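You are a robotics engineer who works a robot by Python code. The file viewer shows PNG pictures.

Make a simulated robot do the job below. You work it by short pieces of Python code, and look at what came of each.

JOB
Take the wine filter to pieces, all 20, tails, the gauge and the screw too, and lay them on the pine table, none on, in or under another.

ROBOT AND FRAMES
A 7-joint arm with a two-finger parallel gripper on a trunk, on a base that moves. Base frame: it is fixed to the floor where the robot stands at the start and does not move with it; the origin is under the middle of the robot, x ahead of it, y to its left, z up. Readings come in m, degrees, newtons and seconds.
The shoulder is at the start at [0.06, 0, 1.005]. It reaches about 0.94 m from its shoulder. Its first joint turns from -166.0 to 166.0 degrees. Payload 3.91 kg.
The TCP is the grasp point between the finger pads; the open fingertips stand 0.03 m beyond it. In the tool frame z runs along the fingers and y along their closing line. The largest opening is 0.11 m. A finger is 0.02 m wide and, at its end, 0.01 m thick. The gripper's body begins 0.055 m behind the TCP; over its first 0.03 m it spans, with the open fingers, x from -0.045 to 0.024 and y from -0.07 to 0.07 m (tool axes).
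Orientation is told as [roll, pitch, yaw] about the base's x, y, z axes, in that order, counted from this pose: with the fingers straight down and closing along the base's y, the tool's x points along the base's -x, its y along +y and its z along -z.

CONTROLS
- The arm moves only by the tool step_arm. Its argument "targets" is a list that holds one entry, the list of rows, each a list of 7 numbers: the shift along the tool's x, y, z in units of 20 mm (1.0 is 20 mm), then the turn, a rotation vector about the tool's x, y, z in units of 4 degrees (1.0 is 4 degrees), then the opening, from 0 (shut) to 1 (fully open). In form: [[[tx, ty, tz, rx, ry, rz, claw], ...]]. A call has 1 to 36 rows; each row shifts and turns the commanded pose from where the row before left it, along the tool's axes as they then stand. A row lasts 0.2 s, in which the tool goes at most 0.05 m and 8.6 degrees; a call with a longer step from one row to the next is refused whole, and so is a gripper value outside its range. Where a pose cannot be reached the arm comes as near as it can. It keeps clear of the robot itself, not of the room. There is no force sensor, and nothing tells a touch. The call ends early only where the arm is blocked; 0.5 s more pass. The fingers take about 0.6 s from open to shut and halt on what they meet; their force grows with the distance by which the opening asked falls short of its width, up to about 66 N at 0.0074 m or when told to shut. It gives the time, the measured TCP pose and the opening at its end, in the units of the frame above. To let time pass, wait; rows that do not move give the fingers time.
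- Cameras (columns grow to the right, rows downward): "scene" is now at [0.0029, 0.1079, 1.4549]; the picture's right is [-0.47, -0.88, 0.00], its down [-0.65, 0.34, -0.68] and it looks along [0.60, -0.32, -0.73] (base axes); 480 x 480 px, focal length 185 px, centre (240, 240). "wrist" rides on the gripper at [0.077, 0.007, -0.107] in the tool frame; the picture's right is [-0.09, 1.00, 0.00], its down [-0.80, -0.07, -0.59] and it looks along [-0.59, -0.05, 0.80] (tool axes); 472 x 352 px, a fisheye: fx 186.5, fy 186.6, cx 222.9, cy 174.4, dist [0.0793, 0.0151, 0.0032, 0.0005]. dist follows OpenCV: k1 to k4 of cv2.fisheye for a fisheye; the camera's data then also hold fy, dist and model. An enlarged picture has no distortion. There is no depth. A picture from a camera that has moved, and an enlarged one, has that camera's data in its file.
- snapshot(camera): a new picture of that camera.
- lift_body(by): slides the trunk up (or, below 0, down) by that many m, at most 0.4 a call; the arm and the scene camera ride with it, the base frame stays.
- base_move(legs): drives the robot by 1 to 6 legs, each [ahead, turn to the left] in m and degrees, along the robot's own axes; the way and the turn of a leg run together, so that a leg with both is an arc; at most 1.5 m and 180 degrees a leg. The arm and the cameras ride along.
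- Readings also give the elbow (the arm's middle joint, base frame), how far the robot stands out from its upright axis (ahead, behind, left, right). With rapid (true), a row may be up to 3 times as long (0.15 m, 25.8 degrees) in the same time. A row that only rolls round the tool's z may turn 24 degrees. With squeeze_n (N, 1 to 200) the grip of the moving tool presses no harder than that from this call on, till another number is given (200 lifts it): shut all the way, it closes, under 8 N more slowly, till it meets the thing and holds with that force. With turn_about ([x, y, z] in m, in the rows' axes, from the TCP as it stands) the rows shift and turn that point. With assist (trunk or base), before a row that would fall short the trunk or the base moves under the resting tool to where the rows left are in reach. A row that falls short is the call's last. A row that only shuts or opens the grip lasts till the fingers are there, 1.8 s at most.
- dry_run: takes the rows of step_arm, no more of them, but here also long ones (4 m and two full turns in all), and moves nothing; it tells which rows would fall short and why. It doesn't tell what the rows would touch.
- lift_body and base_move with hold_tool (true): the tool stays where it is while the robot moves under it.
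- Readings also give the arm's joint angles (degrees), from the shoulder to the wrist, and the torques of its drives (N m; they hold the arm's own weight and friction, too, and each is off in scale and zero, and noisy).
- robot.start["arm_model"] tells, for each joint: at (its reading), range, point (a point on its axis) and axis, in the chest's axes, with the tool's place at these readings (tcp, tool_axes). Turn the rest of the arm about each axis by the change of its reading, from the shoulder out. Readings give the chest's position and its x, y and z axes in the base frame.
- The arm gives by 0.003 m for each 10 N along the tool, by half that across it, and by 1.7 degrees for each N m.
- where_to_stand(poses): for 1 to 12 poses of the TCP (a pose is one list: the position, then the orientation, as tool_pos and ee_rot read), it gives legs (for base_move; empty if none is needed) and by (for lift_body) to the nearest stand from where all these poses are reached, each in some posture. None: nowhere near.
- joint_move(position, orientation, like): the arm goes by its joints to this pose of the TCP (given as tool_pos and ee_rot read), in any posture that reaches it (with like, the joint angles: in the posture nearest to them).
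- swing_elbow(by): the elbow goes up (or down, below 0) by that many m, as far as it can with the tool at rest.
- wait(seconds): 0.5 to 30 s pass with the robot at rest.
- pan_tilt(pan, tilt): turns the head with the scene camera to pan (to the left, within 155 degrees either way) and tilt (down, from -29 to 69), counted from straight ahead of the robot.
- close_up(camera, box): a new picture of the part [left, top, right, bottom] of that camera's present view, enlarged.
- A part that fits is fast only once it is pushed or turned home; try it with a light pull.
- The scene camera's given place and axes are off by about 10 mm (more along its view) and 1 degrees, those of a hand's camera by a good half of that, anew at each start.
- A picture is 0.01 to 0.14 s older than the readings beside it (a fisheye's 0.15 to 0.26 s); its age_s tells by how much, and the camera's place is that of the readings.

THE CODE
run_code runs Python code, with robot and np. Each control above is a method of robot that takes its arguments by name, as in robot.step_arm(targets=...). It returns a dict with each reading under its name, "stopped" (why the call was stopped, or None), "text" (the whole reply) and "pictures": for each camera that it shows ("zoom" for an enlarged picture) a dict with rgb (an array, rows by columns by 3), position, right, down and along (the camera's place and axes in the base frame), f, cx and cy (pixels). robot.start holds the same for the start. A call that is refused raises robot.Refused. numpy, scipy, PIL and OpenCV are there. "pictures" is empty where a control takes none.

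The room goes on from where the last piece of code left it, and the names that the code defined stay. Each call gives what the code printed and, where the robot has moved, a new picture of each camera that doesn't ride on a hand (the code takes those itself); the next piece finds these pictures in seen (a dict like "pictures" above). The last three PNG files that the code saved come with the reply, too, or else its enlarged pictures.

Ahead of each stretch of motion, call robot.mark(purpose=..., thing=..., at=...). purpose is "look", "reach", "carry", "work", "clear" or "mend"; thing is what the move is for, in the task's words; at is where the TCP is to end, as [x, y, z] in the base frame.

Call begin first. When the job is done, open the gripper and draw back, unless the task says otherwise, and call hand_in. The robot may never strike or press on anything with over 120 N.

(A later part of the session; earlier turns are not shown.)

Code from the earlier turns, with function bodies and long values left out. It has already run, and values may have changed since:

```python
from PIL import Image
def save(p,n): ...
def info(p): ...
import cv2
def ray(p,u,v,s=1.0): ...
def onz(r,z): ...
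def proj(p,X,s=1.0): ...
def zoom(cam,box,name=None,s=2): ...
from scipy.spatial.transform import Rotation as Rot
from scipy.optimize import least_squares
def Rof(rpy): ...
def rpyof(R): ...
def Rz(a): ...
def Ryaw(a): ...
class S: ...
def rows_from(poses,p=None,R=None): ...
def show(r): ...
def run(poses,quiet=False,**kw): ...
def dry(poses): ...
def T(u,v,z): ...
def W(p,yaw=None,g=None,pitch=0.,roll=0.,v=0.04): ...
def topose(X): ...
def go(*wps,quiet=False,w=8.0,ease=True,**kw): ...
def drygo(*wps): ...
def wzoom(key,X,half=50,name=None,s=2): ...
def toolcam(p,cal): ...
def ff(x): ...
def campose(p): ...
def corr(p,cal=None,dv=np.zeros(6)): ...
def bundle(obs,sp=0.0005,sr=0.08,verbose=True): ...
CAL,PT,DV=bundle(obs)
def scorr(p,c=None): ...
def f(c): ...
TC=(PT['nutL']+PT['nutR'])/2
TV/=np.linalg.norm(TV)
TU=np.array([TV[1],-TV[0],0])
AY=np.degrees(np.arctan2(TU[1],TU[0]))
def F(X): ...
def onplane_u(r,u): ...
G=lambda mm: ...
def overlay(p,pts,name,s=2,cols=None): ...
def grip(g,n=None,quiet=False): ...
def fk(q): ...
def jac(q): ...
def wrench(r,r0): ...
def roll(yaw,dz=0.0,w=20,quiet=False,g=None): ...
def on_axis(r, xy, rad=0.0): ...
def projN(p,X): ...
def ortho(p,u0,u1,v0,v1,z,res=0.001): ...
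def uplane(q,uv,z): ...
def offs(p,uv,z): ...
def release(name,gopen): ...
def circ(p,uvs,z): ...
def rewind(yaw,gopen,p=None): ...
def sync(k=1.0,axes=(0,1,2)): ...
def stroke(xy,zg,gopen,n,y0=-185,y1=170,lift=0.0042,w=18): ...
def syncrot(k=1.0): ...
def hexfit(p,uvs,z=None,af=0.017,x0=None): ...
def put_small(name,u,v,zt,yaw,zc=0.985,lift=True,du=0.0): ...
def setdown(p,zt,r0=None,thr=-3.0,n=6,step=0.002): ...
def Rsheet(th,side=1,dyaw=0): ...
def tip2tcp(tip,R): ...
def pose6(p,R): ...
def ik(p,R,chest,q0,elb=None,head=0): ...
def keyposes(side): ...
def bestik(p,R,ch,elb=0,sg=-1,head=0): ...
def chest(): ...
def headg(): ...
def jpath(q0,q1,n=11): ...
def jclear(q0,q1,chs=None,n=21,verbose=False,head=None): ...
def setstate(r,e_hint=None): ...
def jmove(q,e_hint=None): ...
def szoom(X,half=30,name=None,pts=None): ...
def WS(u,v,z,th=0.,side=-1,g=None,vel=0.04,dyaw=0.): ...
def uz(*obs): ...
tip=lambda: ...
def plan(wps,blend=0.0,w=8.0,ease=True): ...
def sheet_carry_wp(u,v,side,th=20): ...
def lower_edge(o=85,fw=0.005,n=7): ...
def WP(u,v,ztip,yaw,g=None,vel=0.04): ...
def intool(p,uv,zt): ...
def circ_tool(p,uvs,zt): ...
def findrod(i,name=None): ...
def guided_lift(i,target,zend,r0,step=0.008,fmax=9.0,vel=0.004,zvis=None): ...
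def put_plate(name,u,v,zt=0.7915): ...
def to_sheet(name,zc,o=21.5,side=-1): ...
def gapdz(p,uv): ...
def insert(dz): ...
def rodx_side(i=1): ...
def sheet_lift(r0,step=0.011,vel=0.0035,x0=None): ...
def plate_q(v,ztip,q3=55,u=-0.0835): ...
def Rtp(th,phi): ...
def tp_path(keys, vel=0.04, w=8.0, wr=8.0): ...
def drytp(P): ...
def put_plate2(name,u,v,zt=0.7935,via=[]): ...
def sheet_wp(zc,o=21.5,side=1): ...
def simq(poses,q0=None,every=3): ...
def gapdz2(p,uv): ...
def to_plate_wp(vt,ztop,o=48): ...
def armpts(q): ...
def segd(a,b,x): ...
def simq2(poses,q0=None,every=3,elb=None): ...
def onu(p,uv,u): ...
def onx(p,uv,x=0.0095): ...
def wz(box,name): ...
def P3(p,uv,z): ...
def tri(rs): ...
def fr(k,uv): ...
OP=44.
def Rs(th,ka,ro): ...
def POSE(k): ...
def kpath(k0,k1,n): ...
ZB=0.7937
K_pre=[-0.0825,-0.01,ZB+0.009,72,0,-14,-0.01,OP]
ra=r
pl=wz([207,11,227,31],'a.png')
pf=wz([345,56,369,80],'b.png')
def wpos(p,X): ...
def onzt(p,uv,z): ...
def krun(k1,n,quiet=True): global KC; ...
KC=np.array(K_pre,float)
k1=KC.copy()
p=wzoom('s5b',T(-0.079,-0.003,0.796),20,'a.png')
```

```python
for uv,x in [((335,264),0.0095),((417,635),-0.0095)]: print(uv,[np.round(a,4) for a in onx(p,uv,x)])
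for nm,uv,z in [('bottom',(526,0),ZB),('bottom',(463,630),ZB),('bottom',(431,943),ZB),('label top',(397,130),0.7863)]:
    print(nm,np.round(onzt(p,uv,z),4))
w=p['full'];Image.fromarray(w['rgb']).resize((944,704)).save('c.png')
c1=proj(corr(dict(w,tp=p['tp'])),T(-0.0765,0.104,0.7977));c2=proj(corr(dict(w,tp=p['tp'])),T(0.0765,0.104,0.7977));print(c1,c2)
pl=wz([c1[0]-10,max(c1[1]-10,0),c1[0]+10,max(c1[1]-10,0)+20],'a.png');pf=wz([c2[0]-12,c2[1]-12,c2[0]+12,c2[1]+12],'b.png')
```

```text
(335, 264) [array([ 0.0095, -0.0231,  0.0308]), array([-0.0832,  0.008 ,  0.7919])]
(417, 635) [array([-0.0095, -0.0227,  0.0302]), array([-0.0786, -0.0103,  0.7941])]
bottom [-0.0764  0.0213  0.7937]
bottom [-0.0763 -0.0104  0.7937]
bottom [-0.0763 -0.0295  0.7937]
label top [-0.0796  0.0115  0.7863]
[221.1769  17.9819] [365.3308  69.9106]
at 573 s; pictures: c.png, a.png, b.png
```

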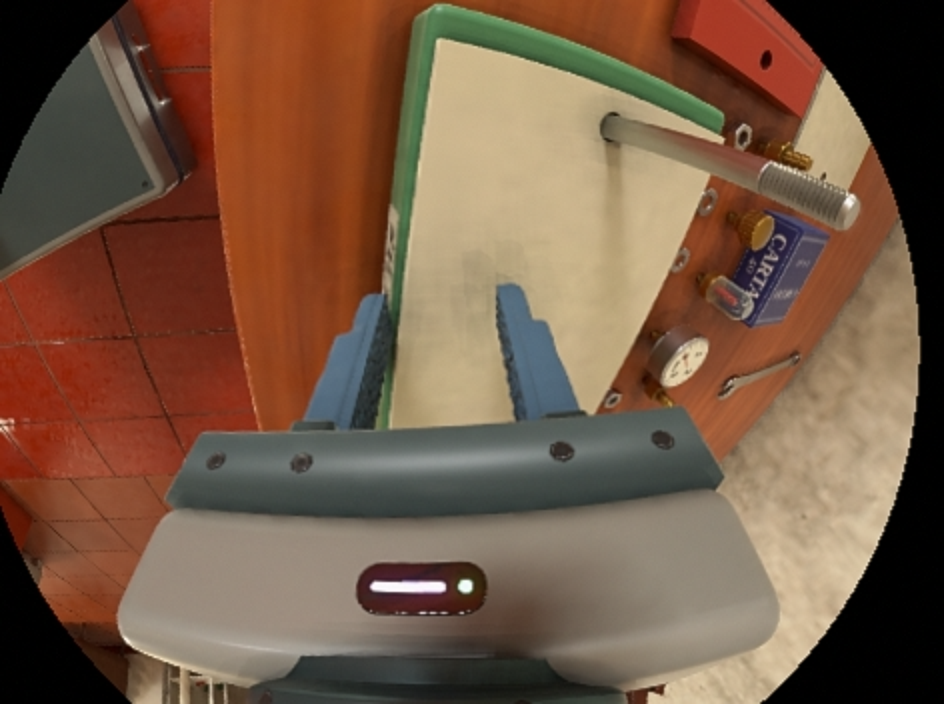

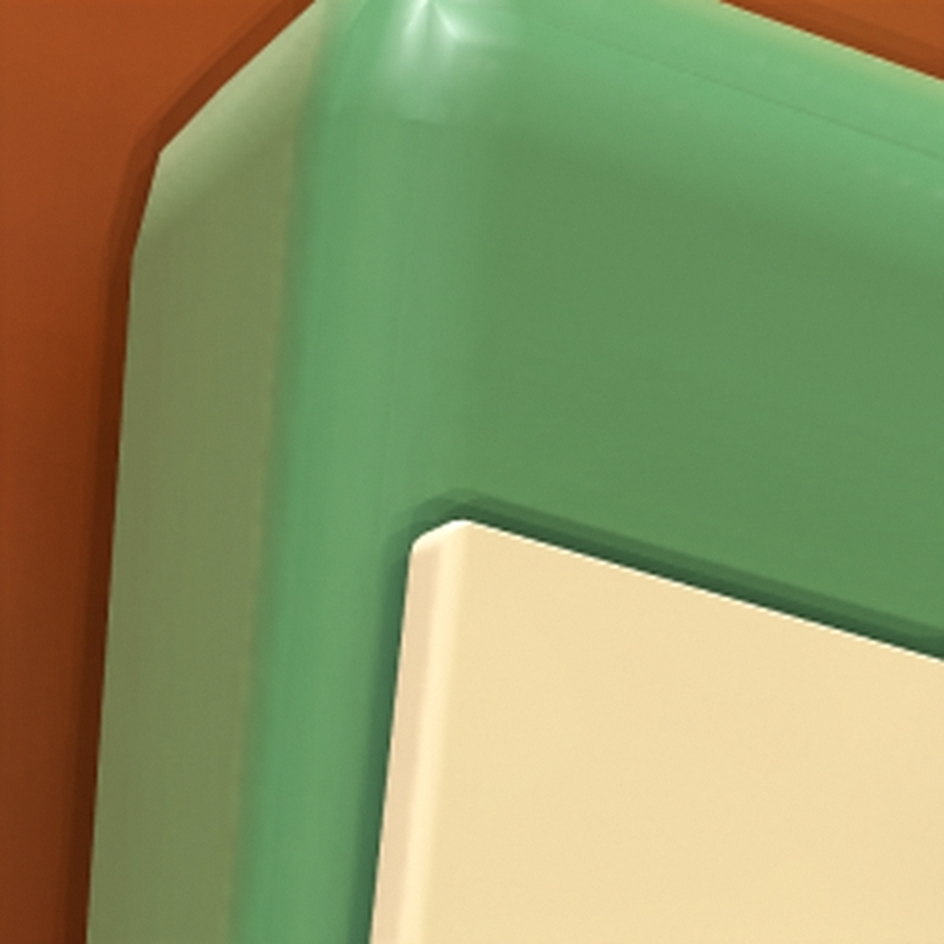

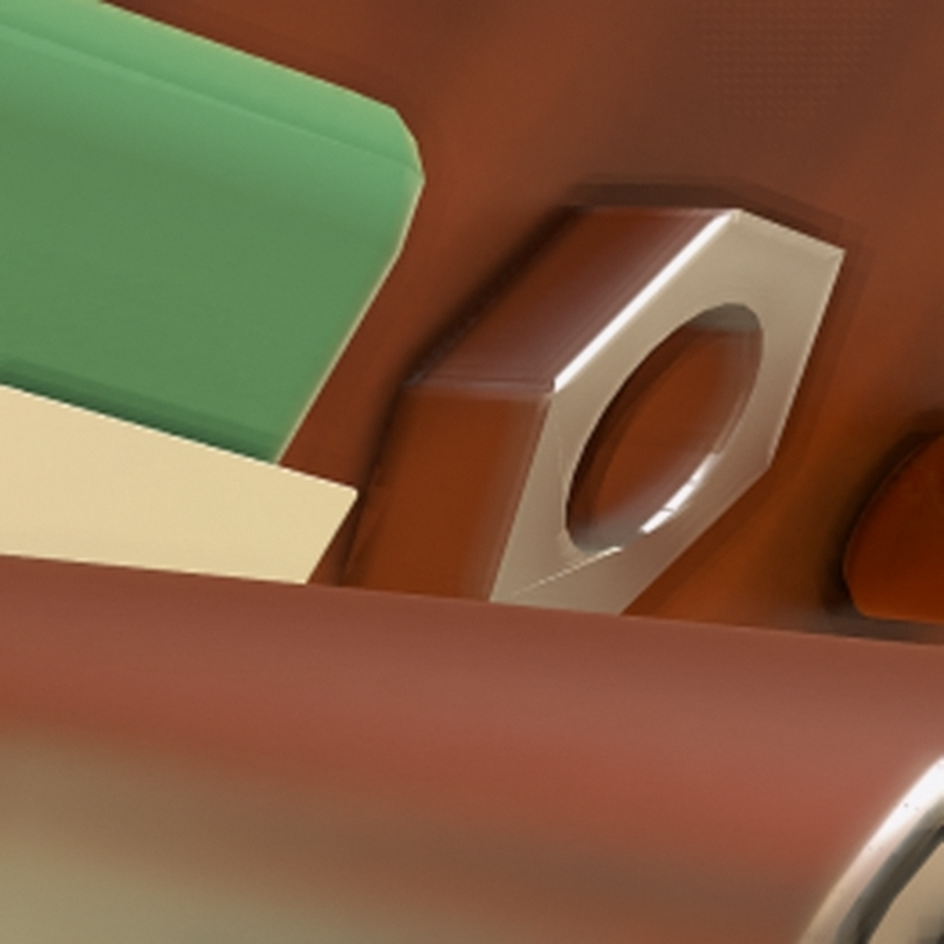

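```python
for z in (0.794,0.796,0.7977):
    A=onzt(pl,(457,518),z);B=onzt(pf,(359,490),z);print(z,np.round(A,4),np.round(B,4),np.linalg.norm(A-B).round(4))
print(F(campose(p)[0]),F(p['tp']),F(S.p),S.last['ee_rot'])
```

```text
0.794 [-0.0754  0.1036  0.794 ] [0.0767 0.1038 0.794 ] 0.1521
0.796 [-0.076   0.1033  0.796 ] [0.0738 0.1035 0.796 ] 0.1497
0.7977 [-0.0764  0.103   0.7977] [0.0713 0.1032 0.7977] 0.1478
[-0.0704  0.0051  0.8292] [-0.0691  0.0045  0.8288] [-0.0713  0.005   0.8275] [17.3, -4.4, -95.2]
at 573 s; pictures: none, as the robot has not moved
```

```python
def sheetfit(x0,verbose=True,name=None):
    # x0: front-bottom-edge centre (u,v,z) and rotation vector, in the filter frame as seen from the hand's reading
    w=robot.snapshot(camera='wrist')['pictures']['wrist'];tp=np.array(S.last['tool_pos']);tR=Rof(S.last['ee_rot'])
    Bm=np.stack([TU,TV,[0,0,1]],1)
    def tool(X,x):
        Y=Rot.from_rotvec(x[3:]).apply(X)+x[:3];return ((Y@Bm.T+TC*[1,1,0])-tp)@tR
    segs=[((0,v,0.0003),(0,1,0),(-1,0,0)) for v in (0.09,0.055,0.025,-0.03)]+[((u,0.105,0.0038),(1,0,0),(0,1,0)) for u in (0.02,0.06,0.10,0.135)]+[((0.156,v,0.0038),(0,1,0),(1,0,0)) for v in (0.06,0.02,-0.02,-0.06)]
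    qw=toolcam(w,CAL);obs=[];ims=[]
    for X,t,n in segs:
        X,t,n=map(np.array,(X,t,n));a,b=projN(qw,tool(X[None],x0));c=[a[0],b[0]];h=20
        if not(0<c[0]<472 and 0<c[1]<352): continue
        c=np.clip(c,h,[472-h,352-h]);z=zoom('wrist',[c[0]-h,c[1]-h,c[0]+h,c[1]+h]);q=toolcam(z,CAL);im=z['rgb'].astype('f4');vis=z['rgb'].copy()
        for s in np.linspace(-0.012,0.012,9):
            ds=np.arange(-0.003,0.008,0.00005);L=X+s*t+(ds[:,None]-0.0015)*n
            a,b=projN(q,tool(L,x0))
            if a.min()<1 or b.min()<1 or a.max()>470 or b.max()>470: continue
            col=cv2.remap(im,a[None].astype('f4'),b[None].astype('f4'),cv2.INTER_LINEAR)[0]
            cream=(col[:,0]>150)&(col[:,2]>95)&(col[:,0]>col[:,2]+20)&(col[:,0]>col[:,1]-5)
            if not cream[:6].all() or cream.all(): continue
            i=np.argmin(cream)
            o,d=ray(q,a[i],b[i]);obs.append((o,d,X+s*t,t));cv2.circle(vis,(int(a[i]),int(b[i])),4,(255,0,255),1)
        ims.append(cv2.resize(vis,(236,236),interpolation=cv2.INTER_AREA))
    O,D,XX,TT=[np.array([o[k] for o in obs]) for k in range(4)]
    def res(x):
        A=tool(XX,x);Tt=tool(XX+TT,x)-A;N=np.cross(D,Tt);N/=np.linalg.norm(N,axis=1)[:,None]
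        return np.r_[((A-O)*N).sum(1)*1000,(x[3:]-x0[3:])*180/np.pi*0.5]
    f=least_squares(res,x0,loss='cauchy',f_scale=0.15,x_scale=[.001]*3+[.01]*3)
    if name:
        while len(ims)%4: ims.append(np.zeros_like(ims[0]))
        Image.fromarray(np.vstack([np.hstack(ims[i:i+4]) for i in range(0,len(ims),4)])).save(name)
    if verbose: print(len(obs),'med',np.median(np.abs(f.fun[:-3])).round(3),np.round(f.x[:3],4),np.round(np.degrees(f.x[3:]),2))
    return f.x
x=sheetfit(np.array([-0.0755,-0.001,0.789,0,0,0]),name='a.png')
x=sheetfit(x*[1,1,1,0,0,0],name='a.png')
```

```text
106 med 0.023 [-0.0748 -0.001   0.7877] [0.01 0.14 0.09]
105 med 0.018 [-0.0749 -0.001   0.788 ] [0.   0.23 0.1 ]
at 573 s; pictures: a.png
```

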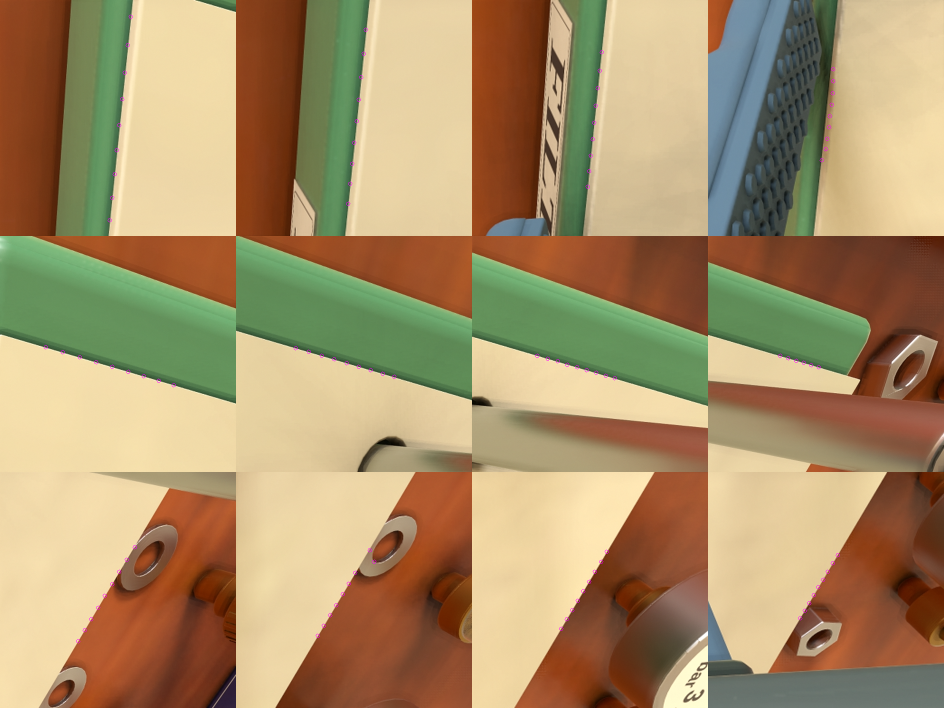

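```python
r_=robot.snapshot(camera='wrist');w=r_['pictures']['wrist']
print({k:v for k,v in w.items() if k!='rgb'});print(r_['text'][:900]);print(S.last['text'][:1200])
```

```text
{'position': array([ 0.4667, -0.0613,  0.9263]), 'right': array([ 0.9407, -0.1518,  0.3033]), 'down': array([-0.3134, -0.7306,  0.6066]), 'along': array([ 0.1296, -0.6657, -0.735 ]), 'f': 186.5, 'cx': 222.9, 'cy': 174.4, 'fy': 186.6, 'dist': array([0.0793, 0.0151, 0.0032, 0.0005]), 'model': 'fisheye', 'age_s': 0.193}
taken
clock: 573.2
tool_pos: [0.4848, -0.1491, 0.8288]
ee_rot: [17.3, -4.4, -95.2]
opening: 0.0442
joint angles: [72.7, 61.8, 68.8, 109.9, 95.7, -51.0, -49.5]
joint torques: [-0.2, -16.66, 6.82, -3.73, -0.32, 0.36, -0.03]
elbow: [0.1234, -0.2407, 1.1741]
joints allow a turn about the tool's z of: [260.0, -120.0]
trunk travel left (down, up): [-0.45, 0.16]
robot x, y, heading: [-0.075, 0.0754, 0.6]
stands out: [0.595, 0.256, 0.258, 0.398]
chest position: [-0.0717, 0.0747, 1.005]
chest axes: [[1.0, 0.0071, 0.0001], [-0.0071, 1.0, 0.0001], [-0.0001, -0.0001, 1.0]]
head pan, tilt: [-27.9, 47.2]
at 573 s; pictures: none, as the robot has not moved
```

```python
def settle():
    r=robot.wait(seconds=0.5);S.last=r;return r
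def state():
    r=S.last;Rm=Rof(r['ee_rot']);c=F(np.array(r['tool_pos'])+Rm@np.array([KC[6],-KC[7]/2000-0.0004,0.0306]))
    w_=wrench(r,ra);print('finger',np.round(c,4),'err',np.round((c-KC[:3])*1000,1),'F uvz',np.round([w_[:3]@TU,w_[:3]@TV,w_[2]],1));return c
settle();c=state()
x=sheetfit(x*[1,1,1,0,0,0]+[0,0,0.002,0,0,0]);print('finger - sheet edge, mm',np.round((c-x[:3])*1000,1))
p=wzoom('s5b',T(-0.079,-0.003,0.796),20,'a.png')
```

```text
finger [-0.0781 -0.0108  0.7937] err [ 1.6 -0.8  1.5] F uvz [-1.  -0.7 -1. ]
103 med 0.018 [-0.0759 -0.0007  0.7906] [0.07 0.19 0.1 ]
finger - sheet edge, mm [ -2.3 -10.1   3.1]
at 574 s; pictures: scene, a.png
```

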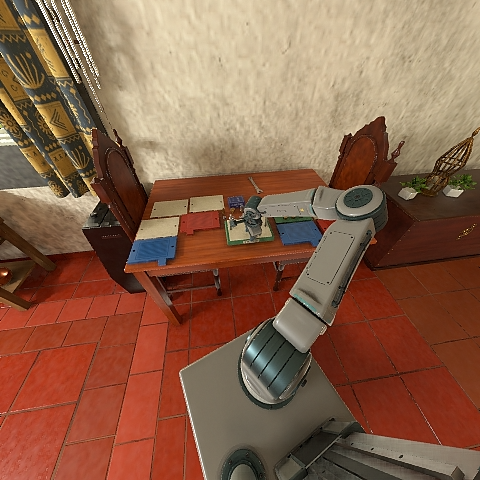

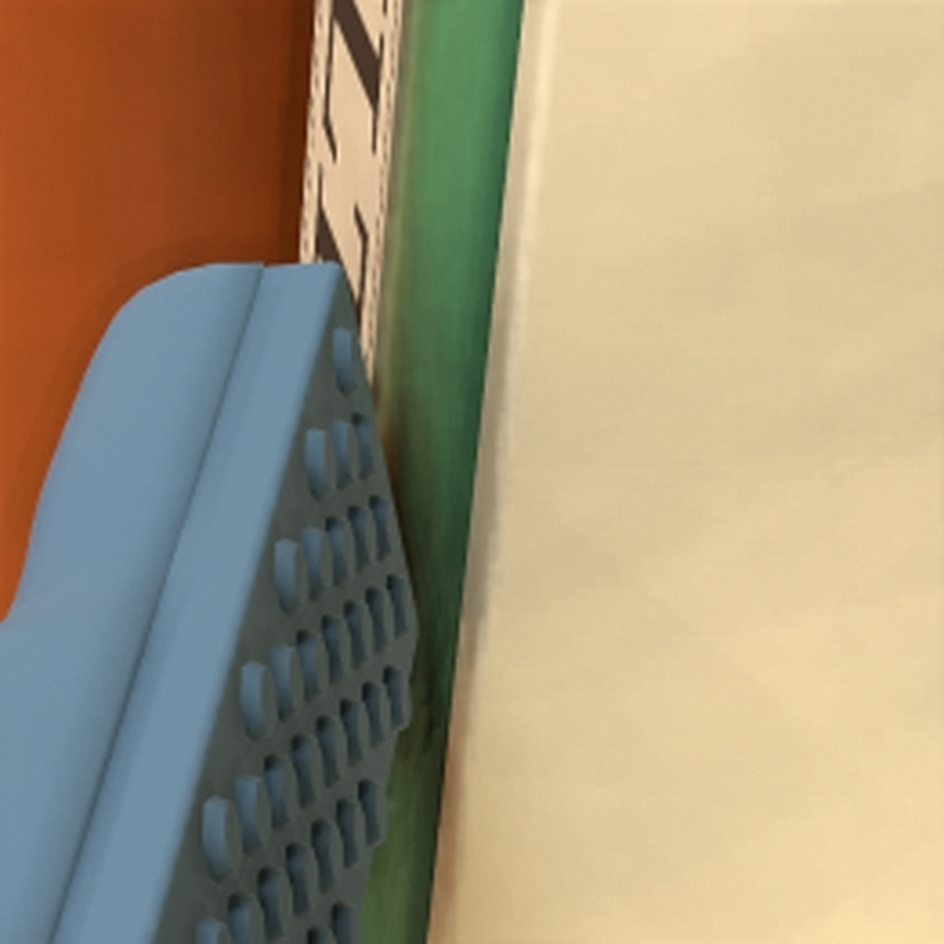

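```python
ra=S.last
k1=KC.copy();k1[0]+=0.0015;k1[2]-=0.003
r=krun(k1,2);settle();c=state()
x=sheetfit(x*[1,1,1,0,0,0]);print('finger - sheet edge, mm',np.round((c-x[:3])*1000,1))
p=wzoom('s5c',T(-0.079,-0.003,0.796),20,'a.png')
```

```text
cmd [ -0.0782  -0.01     0.7892  72.       0.     -14.      -0.01    44.    ] meas [-0.0775 -0.0106  0.7935] err [ 0.7 -0.6  4.3] F uvz [ 5.7  1.5 -8.2] q [ 72.  62.  69. 110.  96. -51. -50.] 0.0443
finger [-0.0779 -0.0107  0.7937] err [ 0.3 -0.7  4.5] F uvz [ 4.5  1.2 -6.6]
105 med 0.018 [-0.0758 -0.0006  0.7906] [0.11 0.1  0.05]
finger - sheet edge, mm [ -2.1 -10.1   3.1]
at 575 s; pictures: scene, a.png
```

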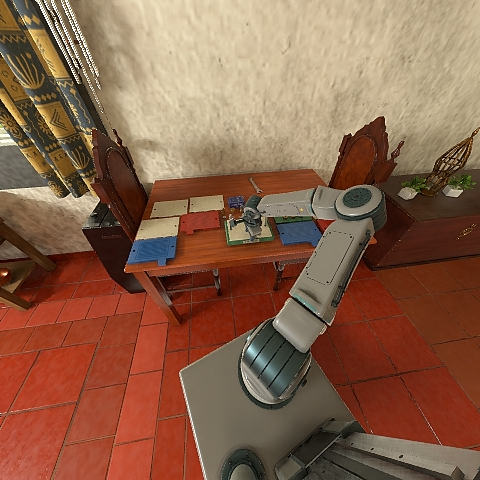

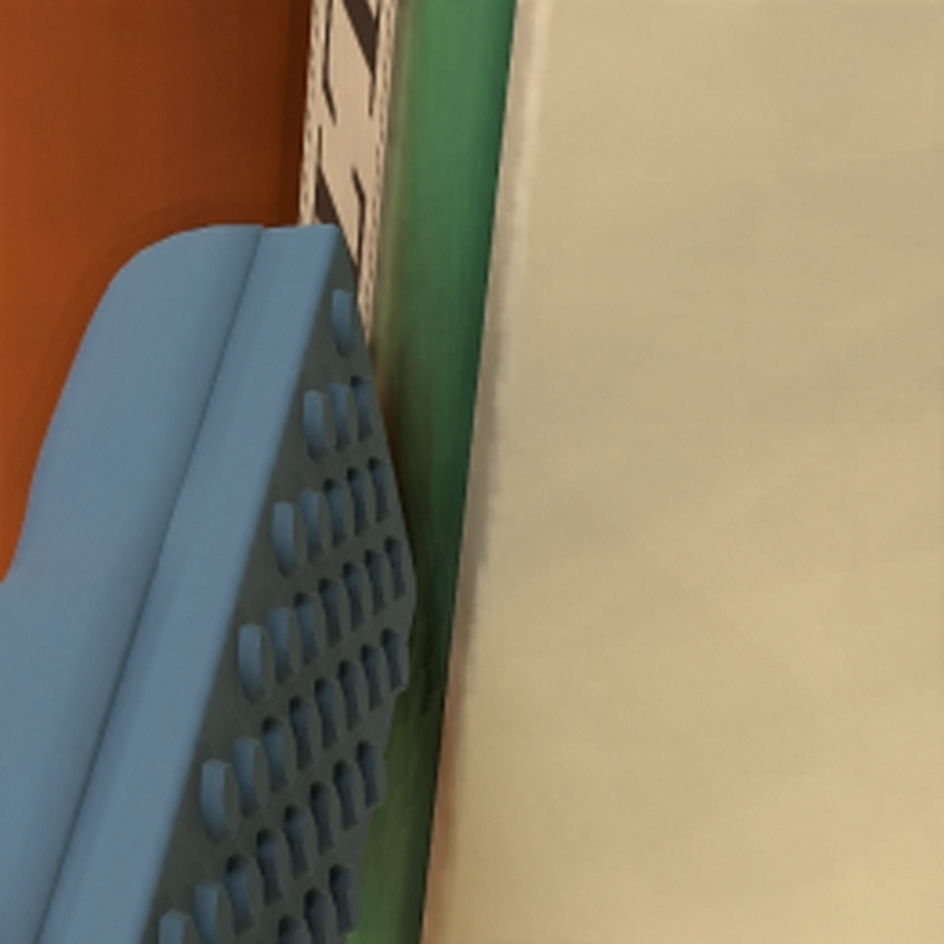

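```python
robot.mark(purpose='work',thing='last sheet',at=list(POSE([-0.0742,-0.01,0.7934,72,0,-14,-0.01,OP])[0]))
def kmulti(keys):
    global KC
    P_=[];k0=KC
    for k1,n in keys[:-1]:
        P_+=kpath(k0,k1,n);k0=np.array(k1,float)
    k1,n=keys[-1];P_+=kpath(k0,k1,n)
    r=run(P_,quiet=True);KC=np.array(k1,float)
    e=np.array(rpyof(S.R));e[2]=AY-90+((e[2]-(AY-90)+180)%360-180);S.e=e
    return r
r=kmulti([([-0.0785,-0.01,0.7932,72,0,-14,-0.01,OP],1),([-0.0742,-0.01,0.7934,72,0,-14,-0.01,OP],3)]);settle();c=state()
x=sheetfit(x*[1,1,1,0,0,0]+[0.001,0,0,0,0,0]);print('finger - sheet edge, mm',np.round((c-x[:3])*1000,1))
p=wzoom('s5d',T(-0.077,-0.003,0.796),20,'a.png')
ph=wz([290,48,320,78],'b.png')
```

```text
finger [-0.0767 -0.0089  0.7953] err [-2.5  1.1  1.9] F uvz [ 6.3 -0.9  1.2]
99 med 0.016 [-0.0762  0.0007  0.7915] [0.13 0.05 0.04]
finger - sheet edge, mm [-0.5 -9.6  3.8]
at 576 s; pictures: scene, a.png, b.png
```

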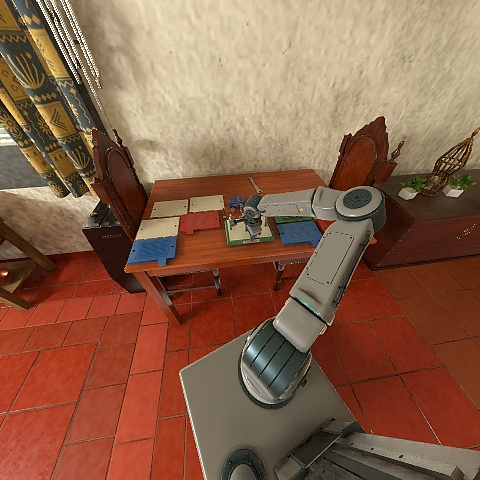

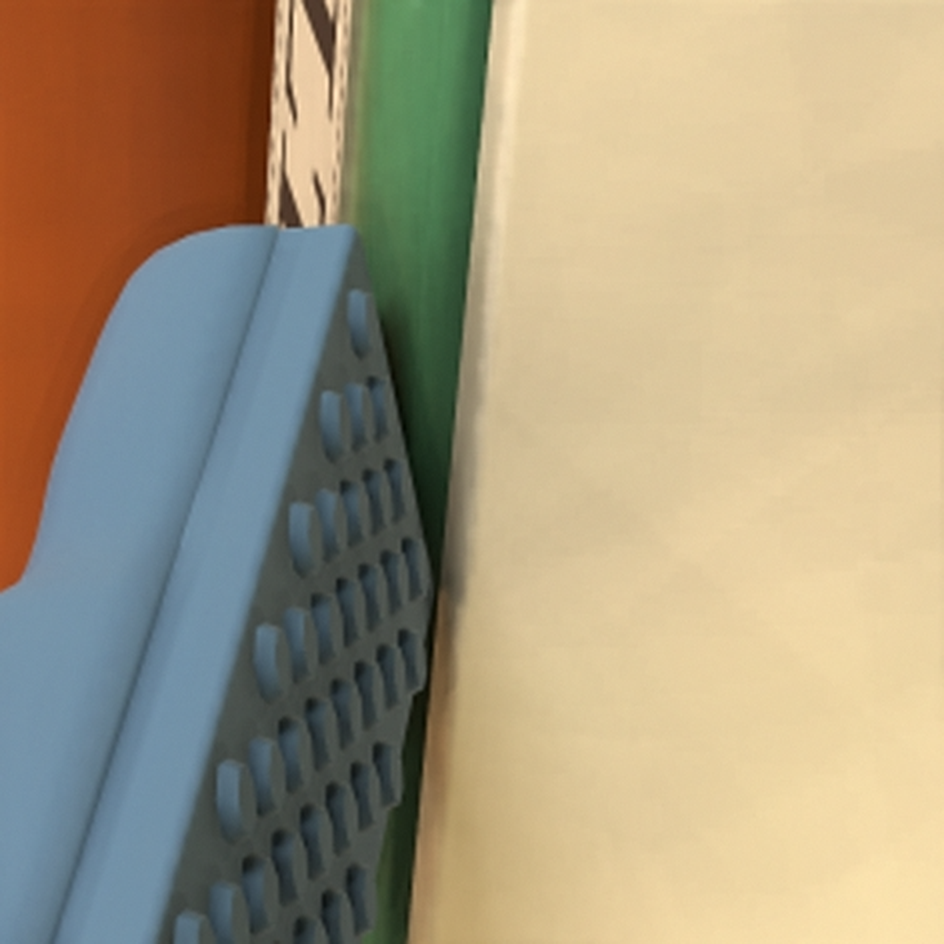

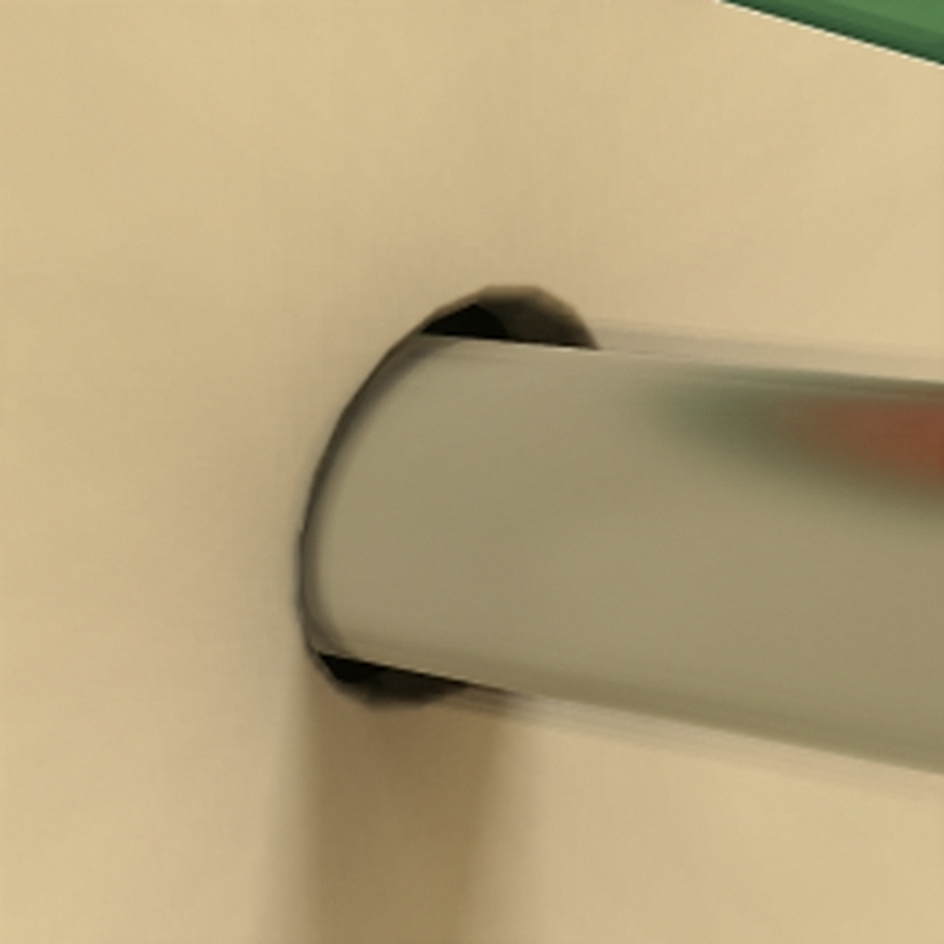

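```python
r=kmulti([([-0.0738,-0.01,0.7985,72,-2,-14,-0.01,OP],3),([-0.0735,-0.01,0.8124,72,-16,-14,-0.01,OP],7)]);settle();c=state()
p=wzoom('s5e',T(-0.077,-0.003,0.812),24,'a.png')
Image.fromarray(p['full']['rgb']).resize((944,704)).save('b.png')
s=szoom(T(-0.06,0,0.80),30,'c.png')
```

```text
finger [-0.0756 -0.0084  0.8127] err [-2.1  1.6  0.3] F uvz [ 7.2 -1.3  1.4]
at 579 s; pictures: scene, a.png, b.png, c.png
```

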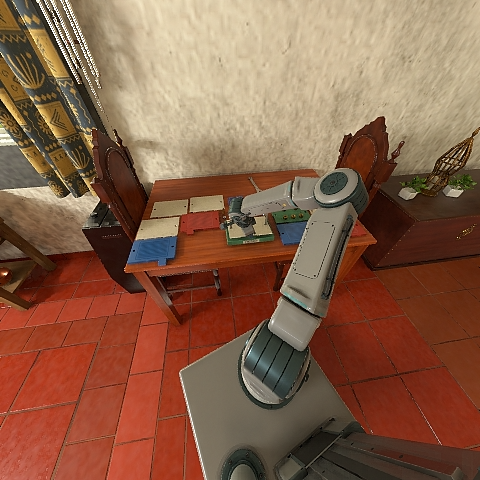

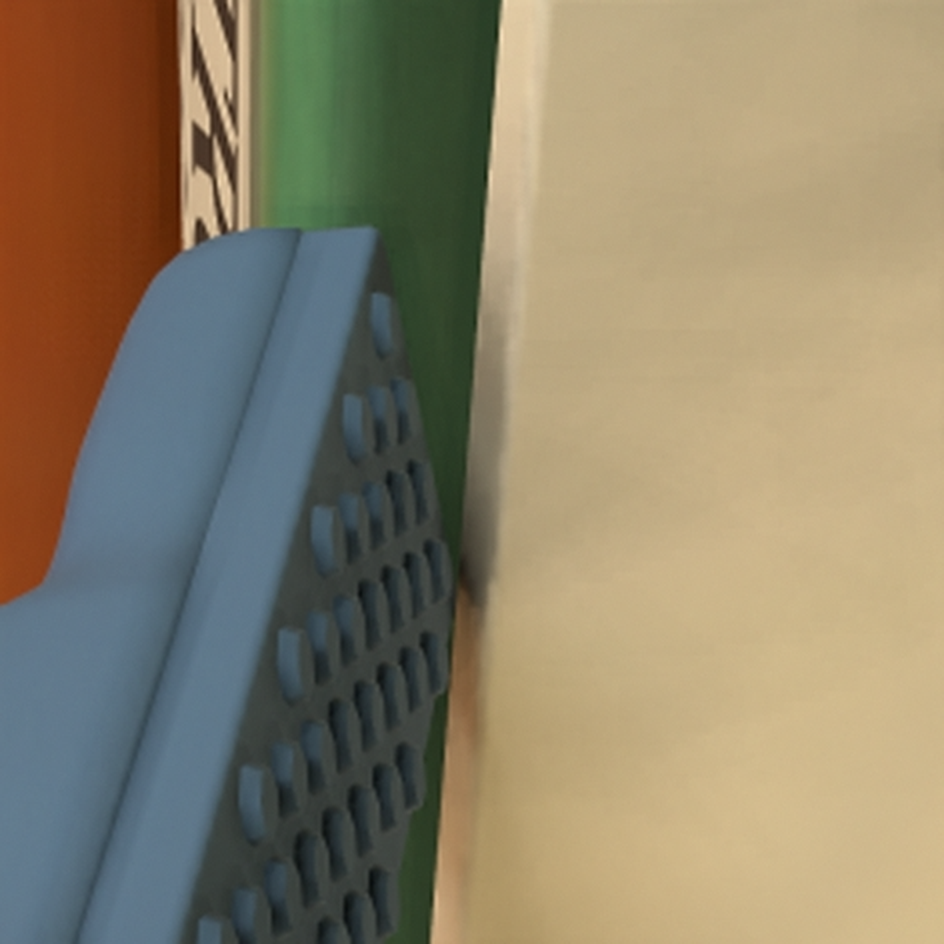

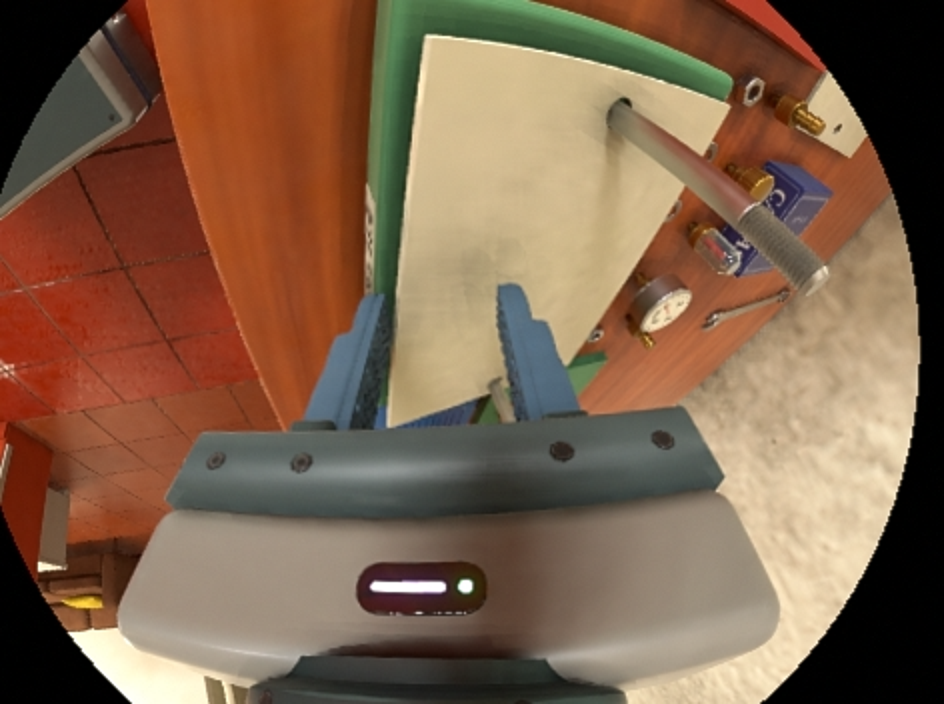

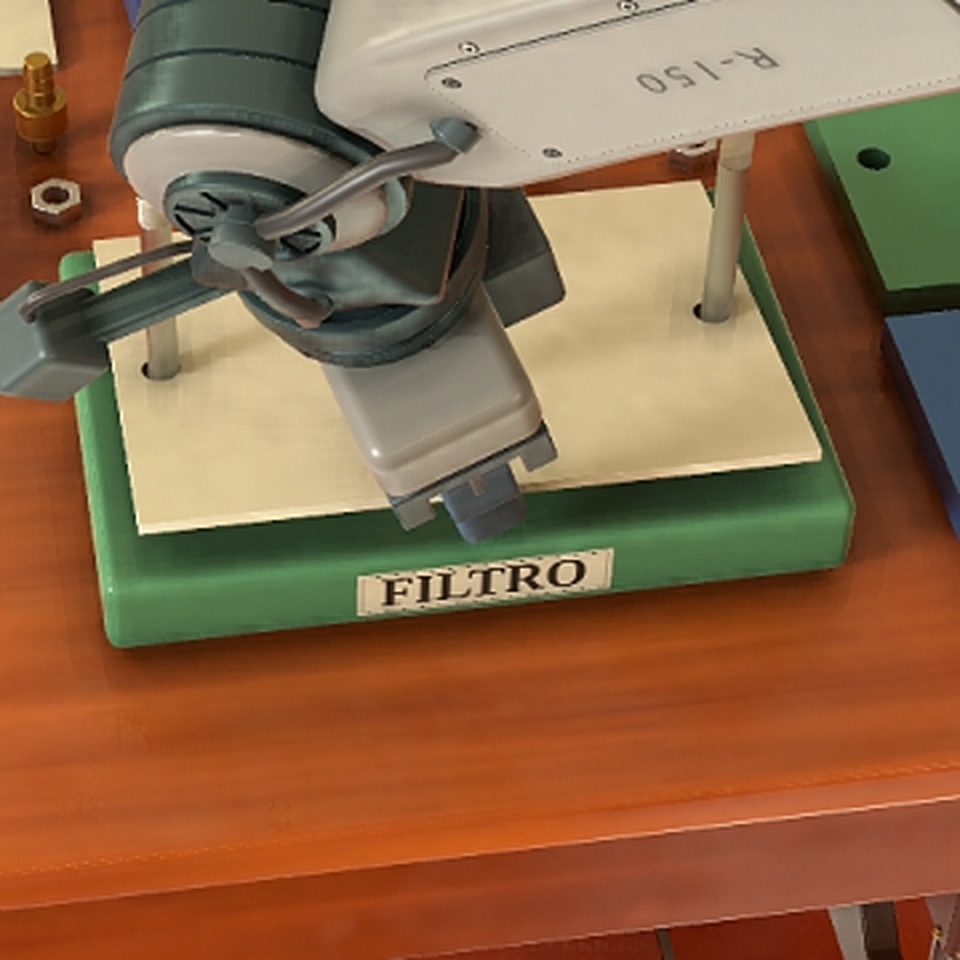

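```python
x=sheetfit(np.array([-0.0755,0.001,0.8092,0,np.radians(6.5),0]));print('finger - sheet edge, mm',np.round((c-x[:3])*1000,1))
r=kmulti([([-0.0732,-0.006,0.8112,70,-17,0,-0.006,OP],5),([-0.0730,-0.006,0.8112,52,-17,0,-0.006,OP],6)]);settle();c=state()
p=wzoom('s5f',T(-0.077,-0.003,0.812),24,'a.png')
s=szoom(T(-0.06,0,0.80),30,'c.png');print(S.last['joint angles'])
```

```text
102 med 0.023 [-0.0754  0.001   0.8094] [0.12 6.65 0.09]
finger - sheet edge, mm [-0.3 -9.4  3.3]
finger [-0.0742 -0.0048  0.8107] err [-1.2  1.2 -0.5] F uvz [ 8.4 -0.4 -0.9]
[65.7, 54.3, 62.2, 122.4, 62.6, -58.9, 4.3]
at 582 s; pictures: scene, a.png, c.png
```

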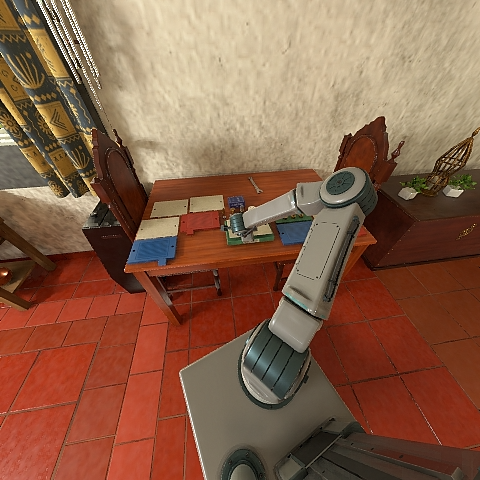

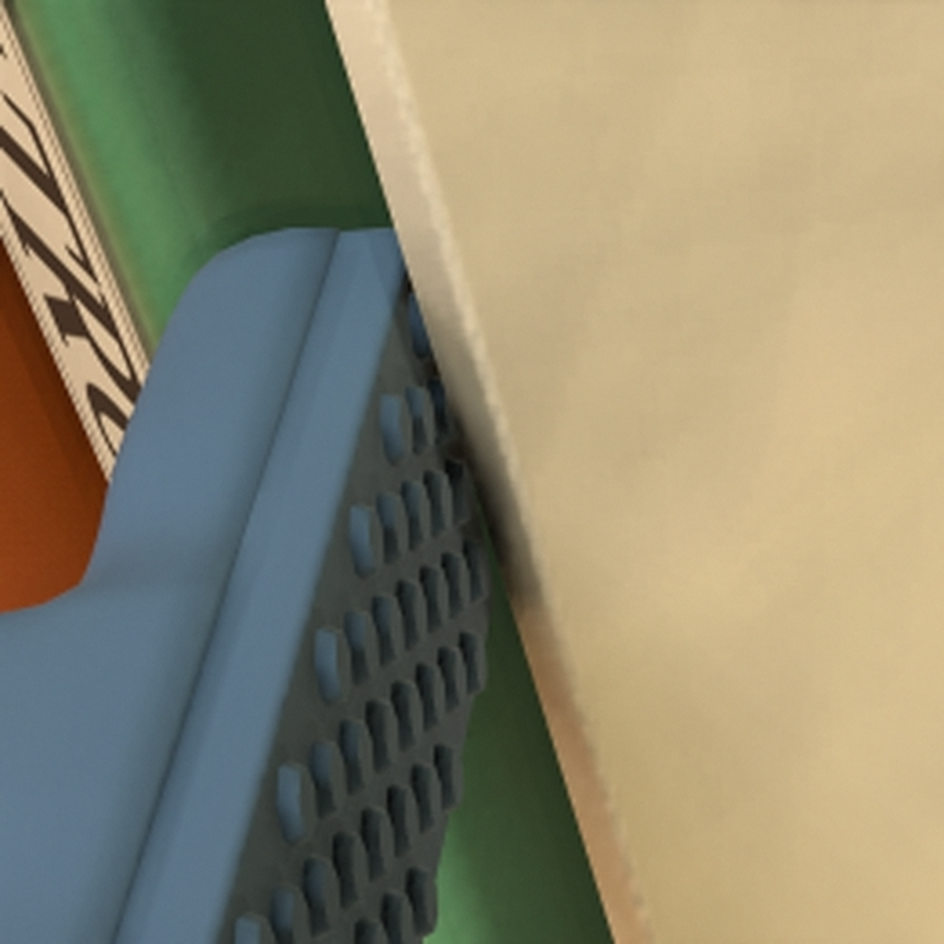

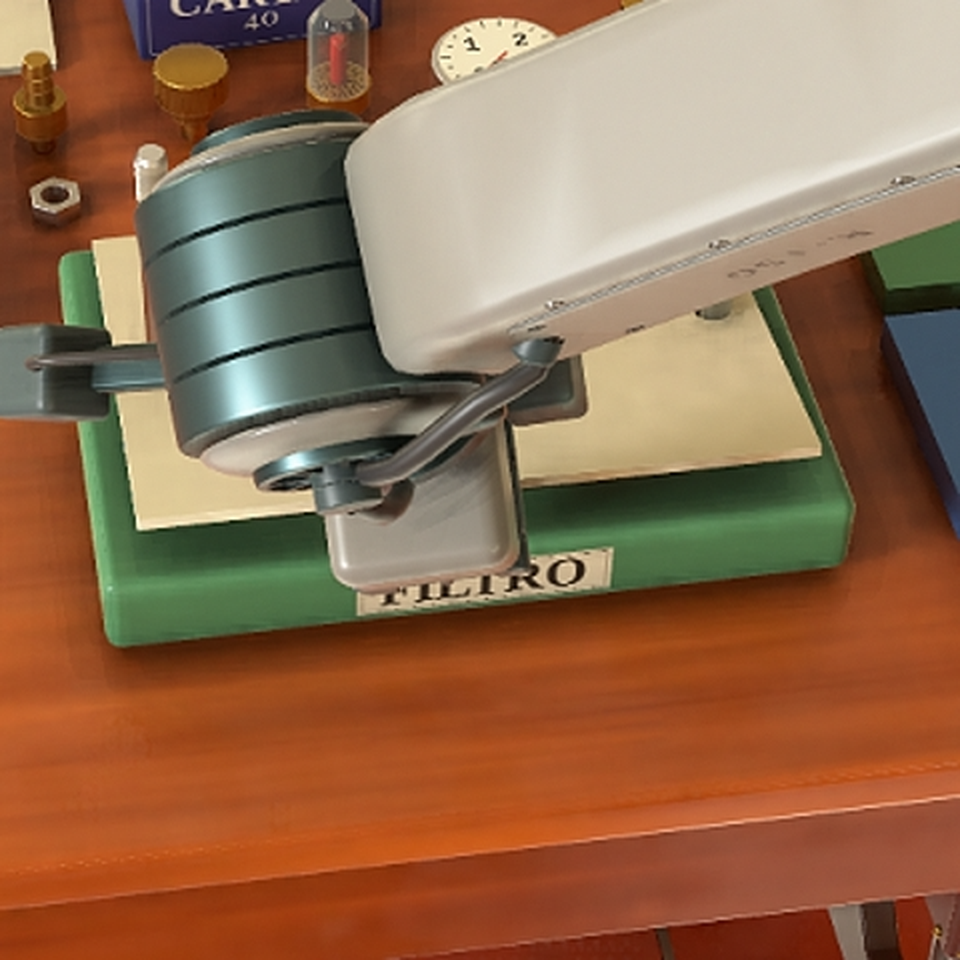

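```python
r=kmulti([([-0.0730,-0.006,0.8112,28,-17,0,-0.006,OP],7),([-0.0715,-0.005,0.8108,16,-15,0,-0.005,OP],4),([-0.0665,0.0,0.8098,8,0,0,0.0,OP],6)]);settle();c=state()
p=wzoom('s5g',T(-0.072,0,0.812),26,'a.png')
Image.fromarray(p['full']['rgb']).resize((944,704)).save('b.png')
s=szoom(T(-0.06,0,0.80),30,'c.png');print(S.last['joint angles'])
```

```text
finger [-0.067  -0.      0.8091] err [-0.5 -0.  -0.7] F uvz [-13.6   1.4   4.3]
[74.6, 68.6, 46.9, 135.2, -18.8, -75.8, 44.6]
at 586 s; pictures: scene, a.png, b.png, c.png
```

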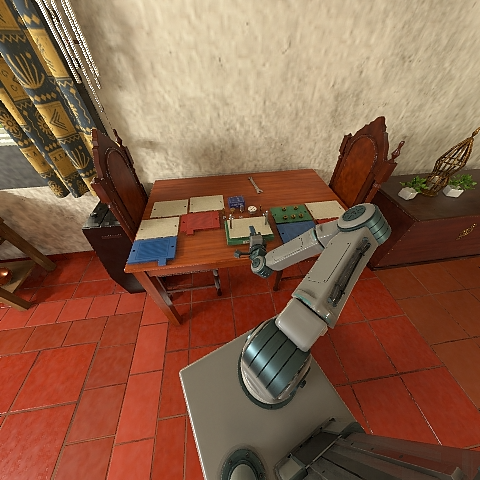

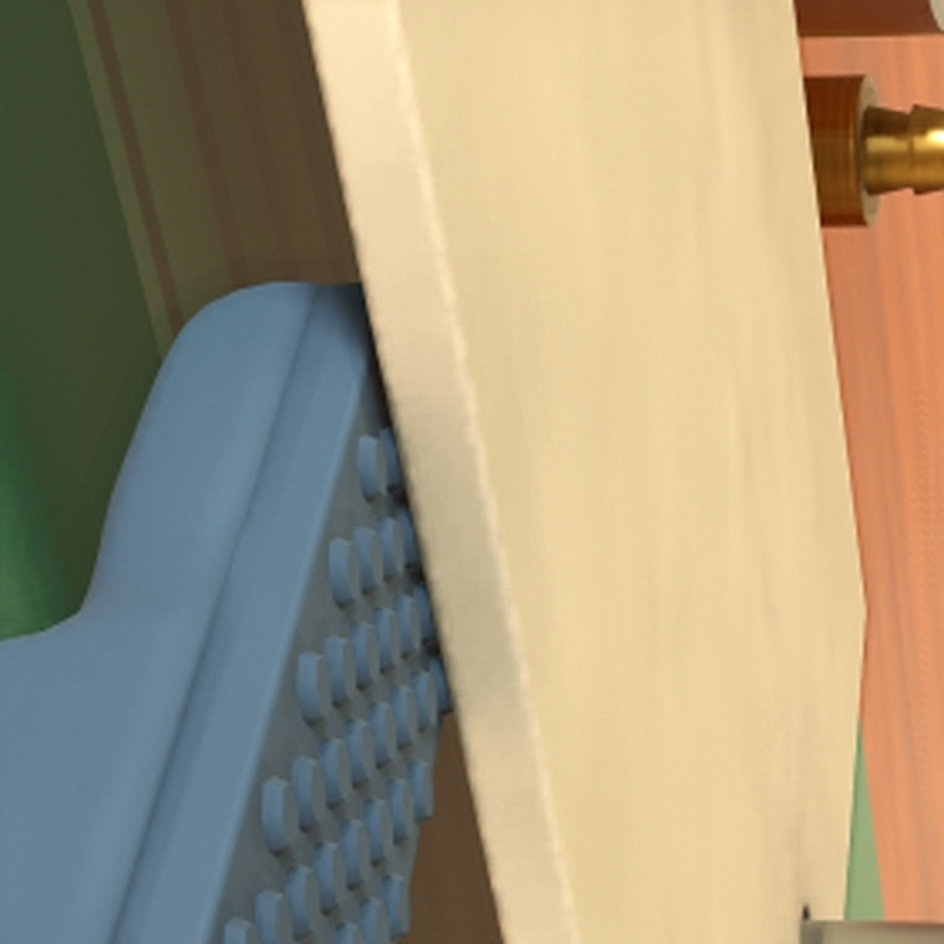

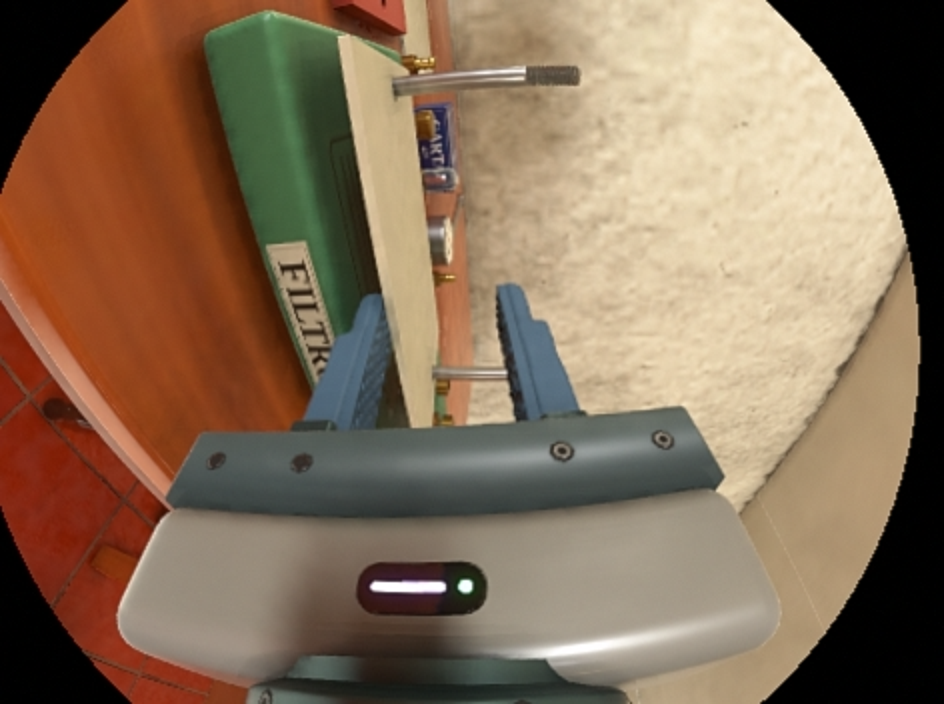

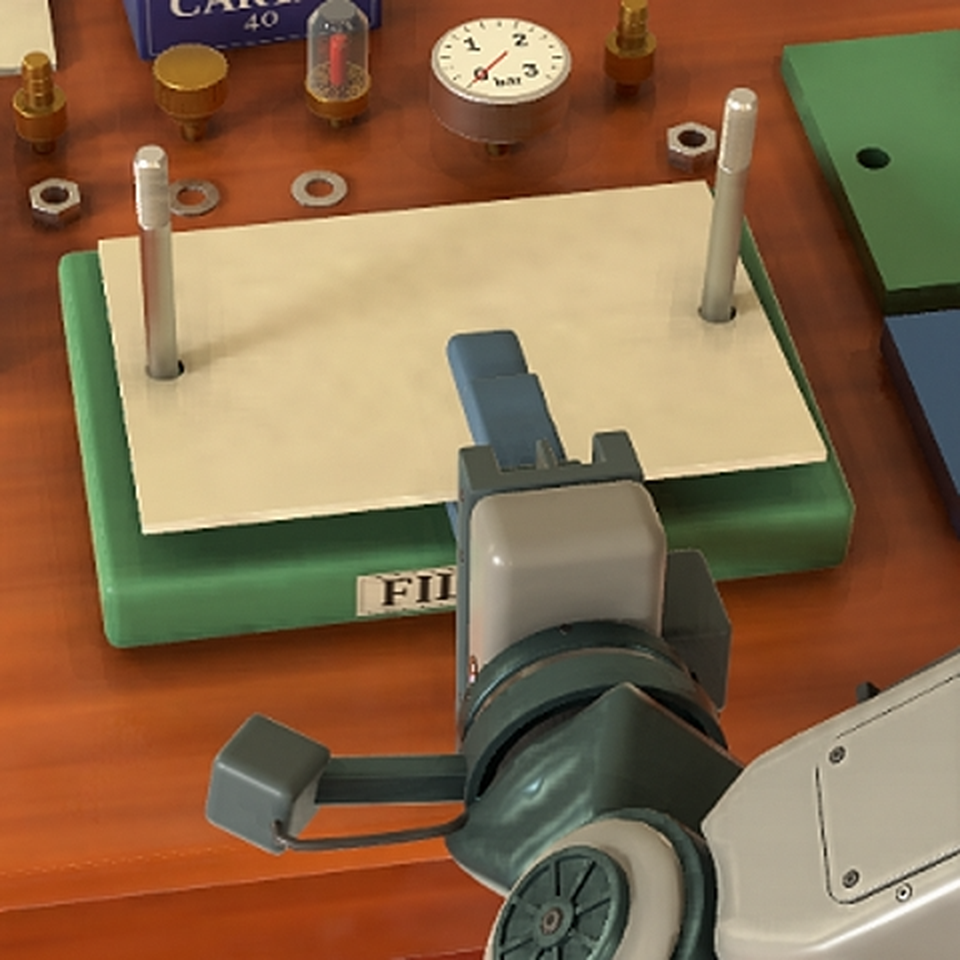

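```python
robot.mark(purpose='reach',thing='last sheet',at=list(S.p+[0,0,-0.006]))
p0=S.p.copy();gs=(37,29,21,13,5,0,0)
r0=run([(p0+np.array([0,0,-0.006])*min((i+1)/5,1)-0.0008*TU*min((i+1)/5,1),S.R.copy(),G(g_)) for i,g_ in enumerate(gs)],squeeze_n=200)
r0=settle()
p=wzoom('s5h',T(-0.072,0,0.826),30,'a.png')
Image.fromarray(p['full']['rgb']).resize((944,704)).save('b.png')
s=szoom(T(-0.03,0,0.81),28,'c.png');print(tip(),S.e,r0['opening'],rodx_side())
```

```text
t 587.9 pos [ 0.4587 -0.1452  0.8305] err mm [-0.2 -0.2  0.6] rot [82.1, 0.1, -108.7] rerr [ 0.1 -0.1  0.1] open 0.0026
   q [74.4, 69.4, 46.2, 134.9, -19.5, -76.3, 44.5] tau [0.08, -17.31, 6.49, -0.5, -0.8, -0.73, -0.02] chest z 1.0055 
[-0.0652 -0.      0.8257] [  82.        0.     -108.7701] 0.0026 (np.float64(0.09030823895201297), 68)
at 588 s; pictures: scene, a.png, b.png, c.png
```

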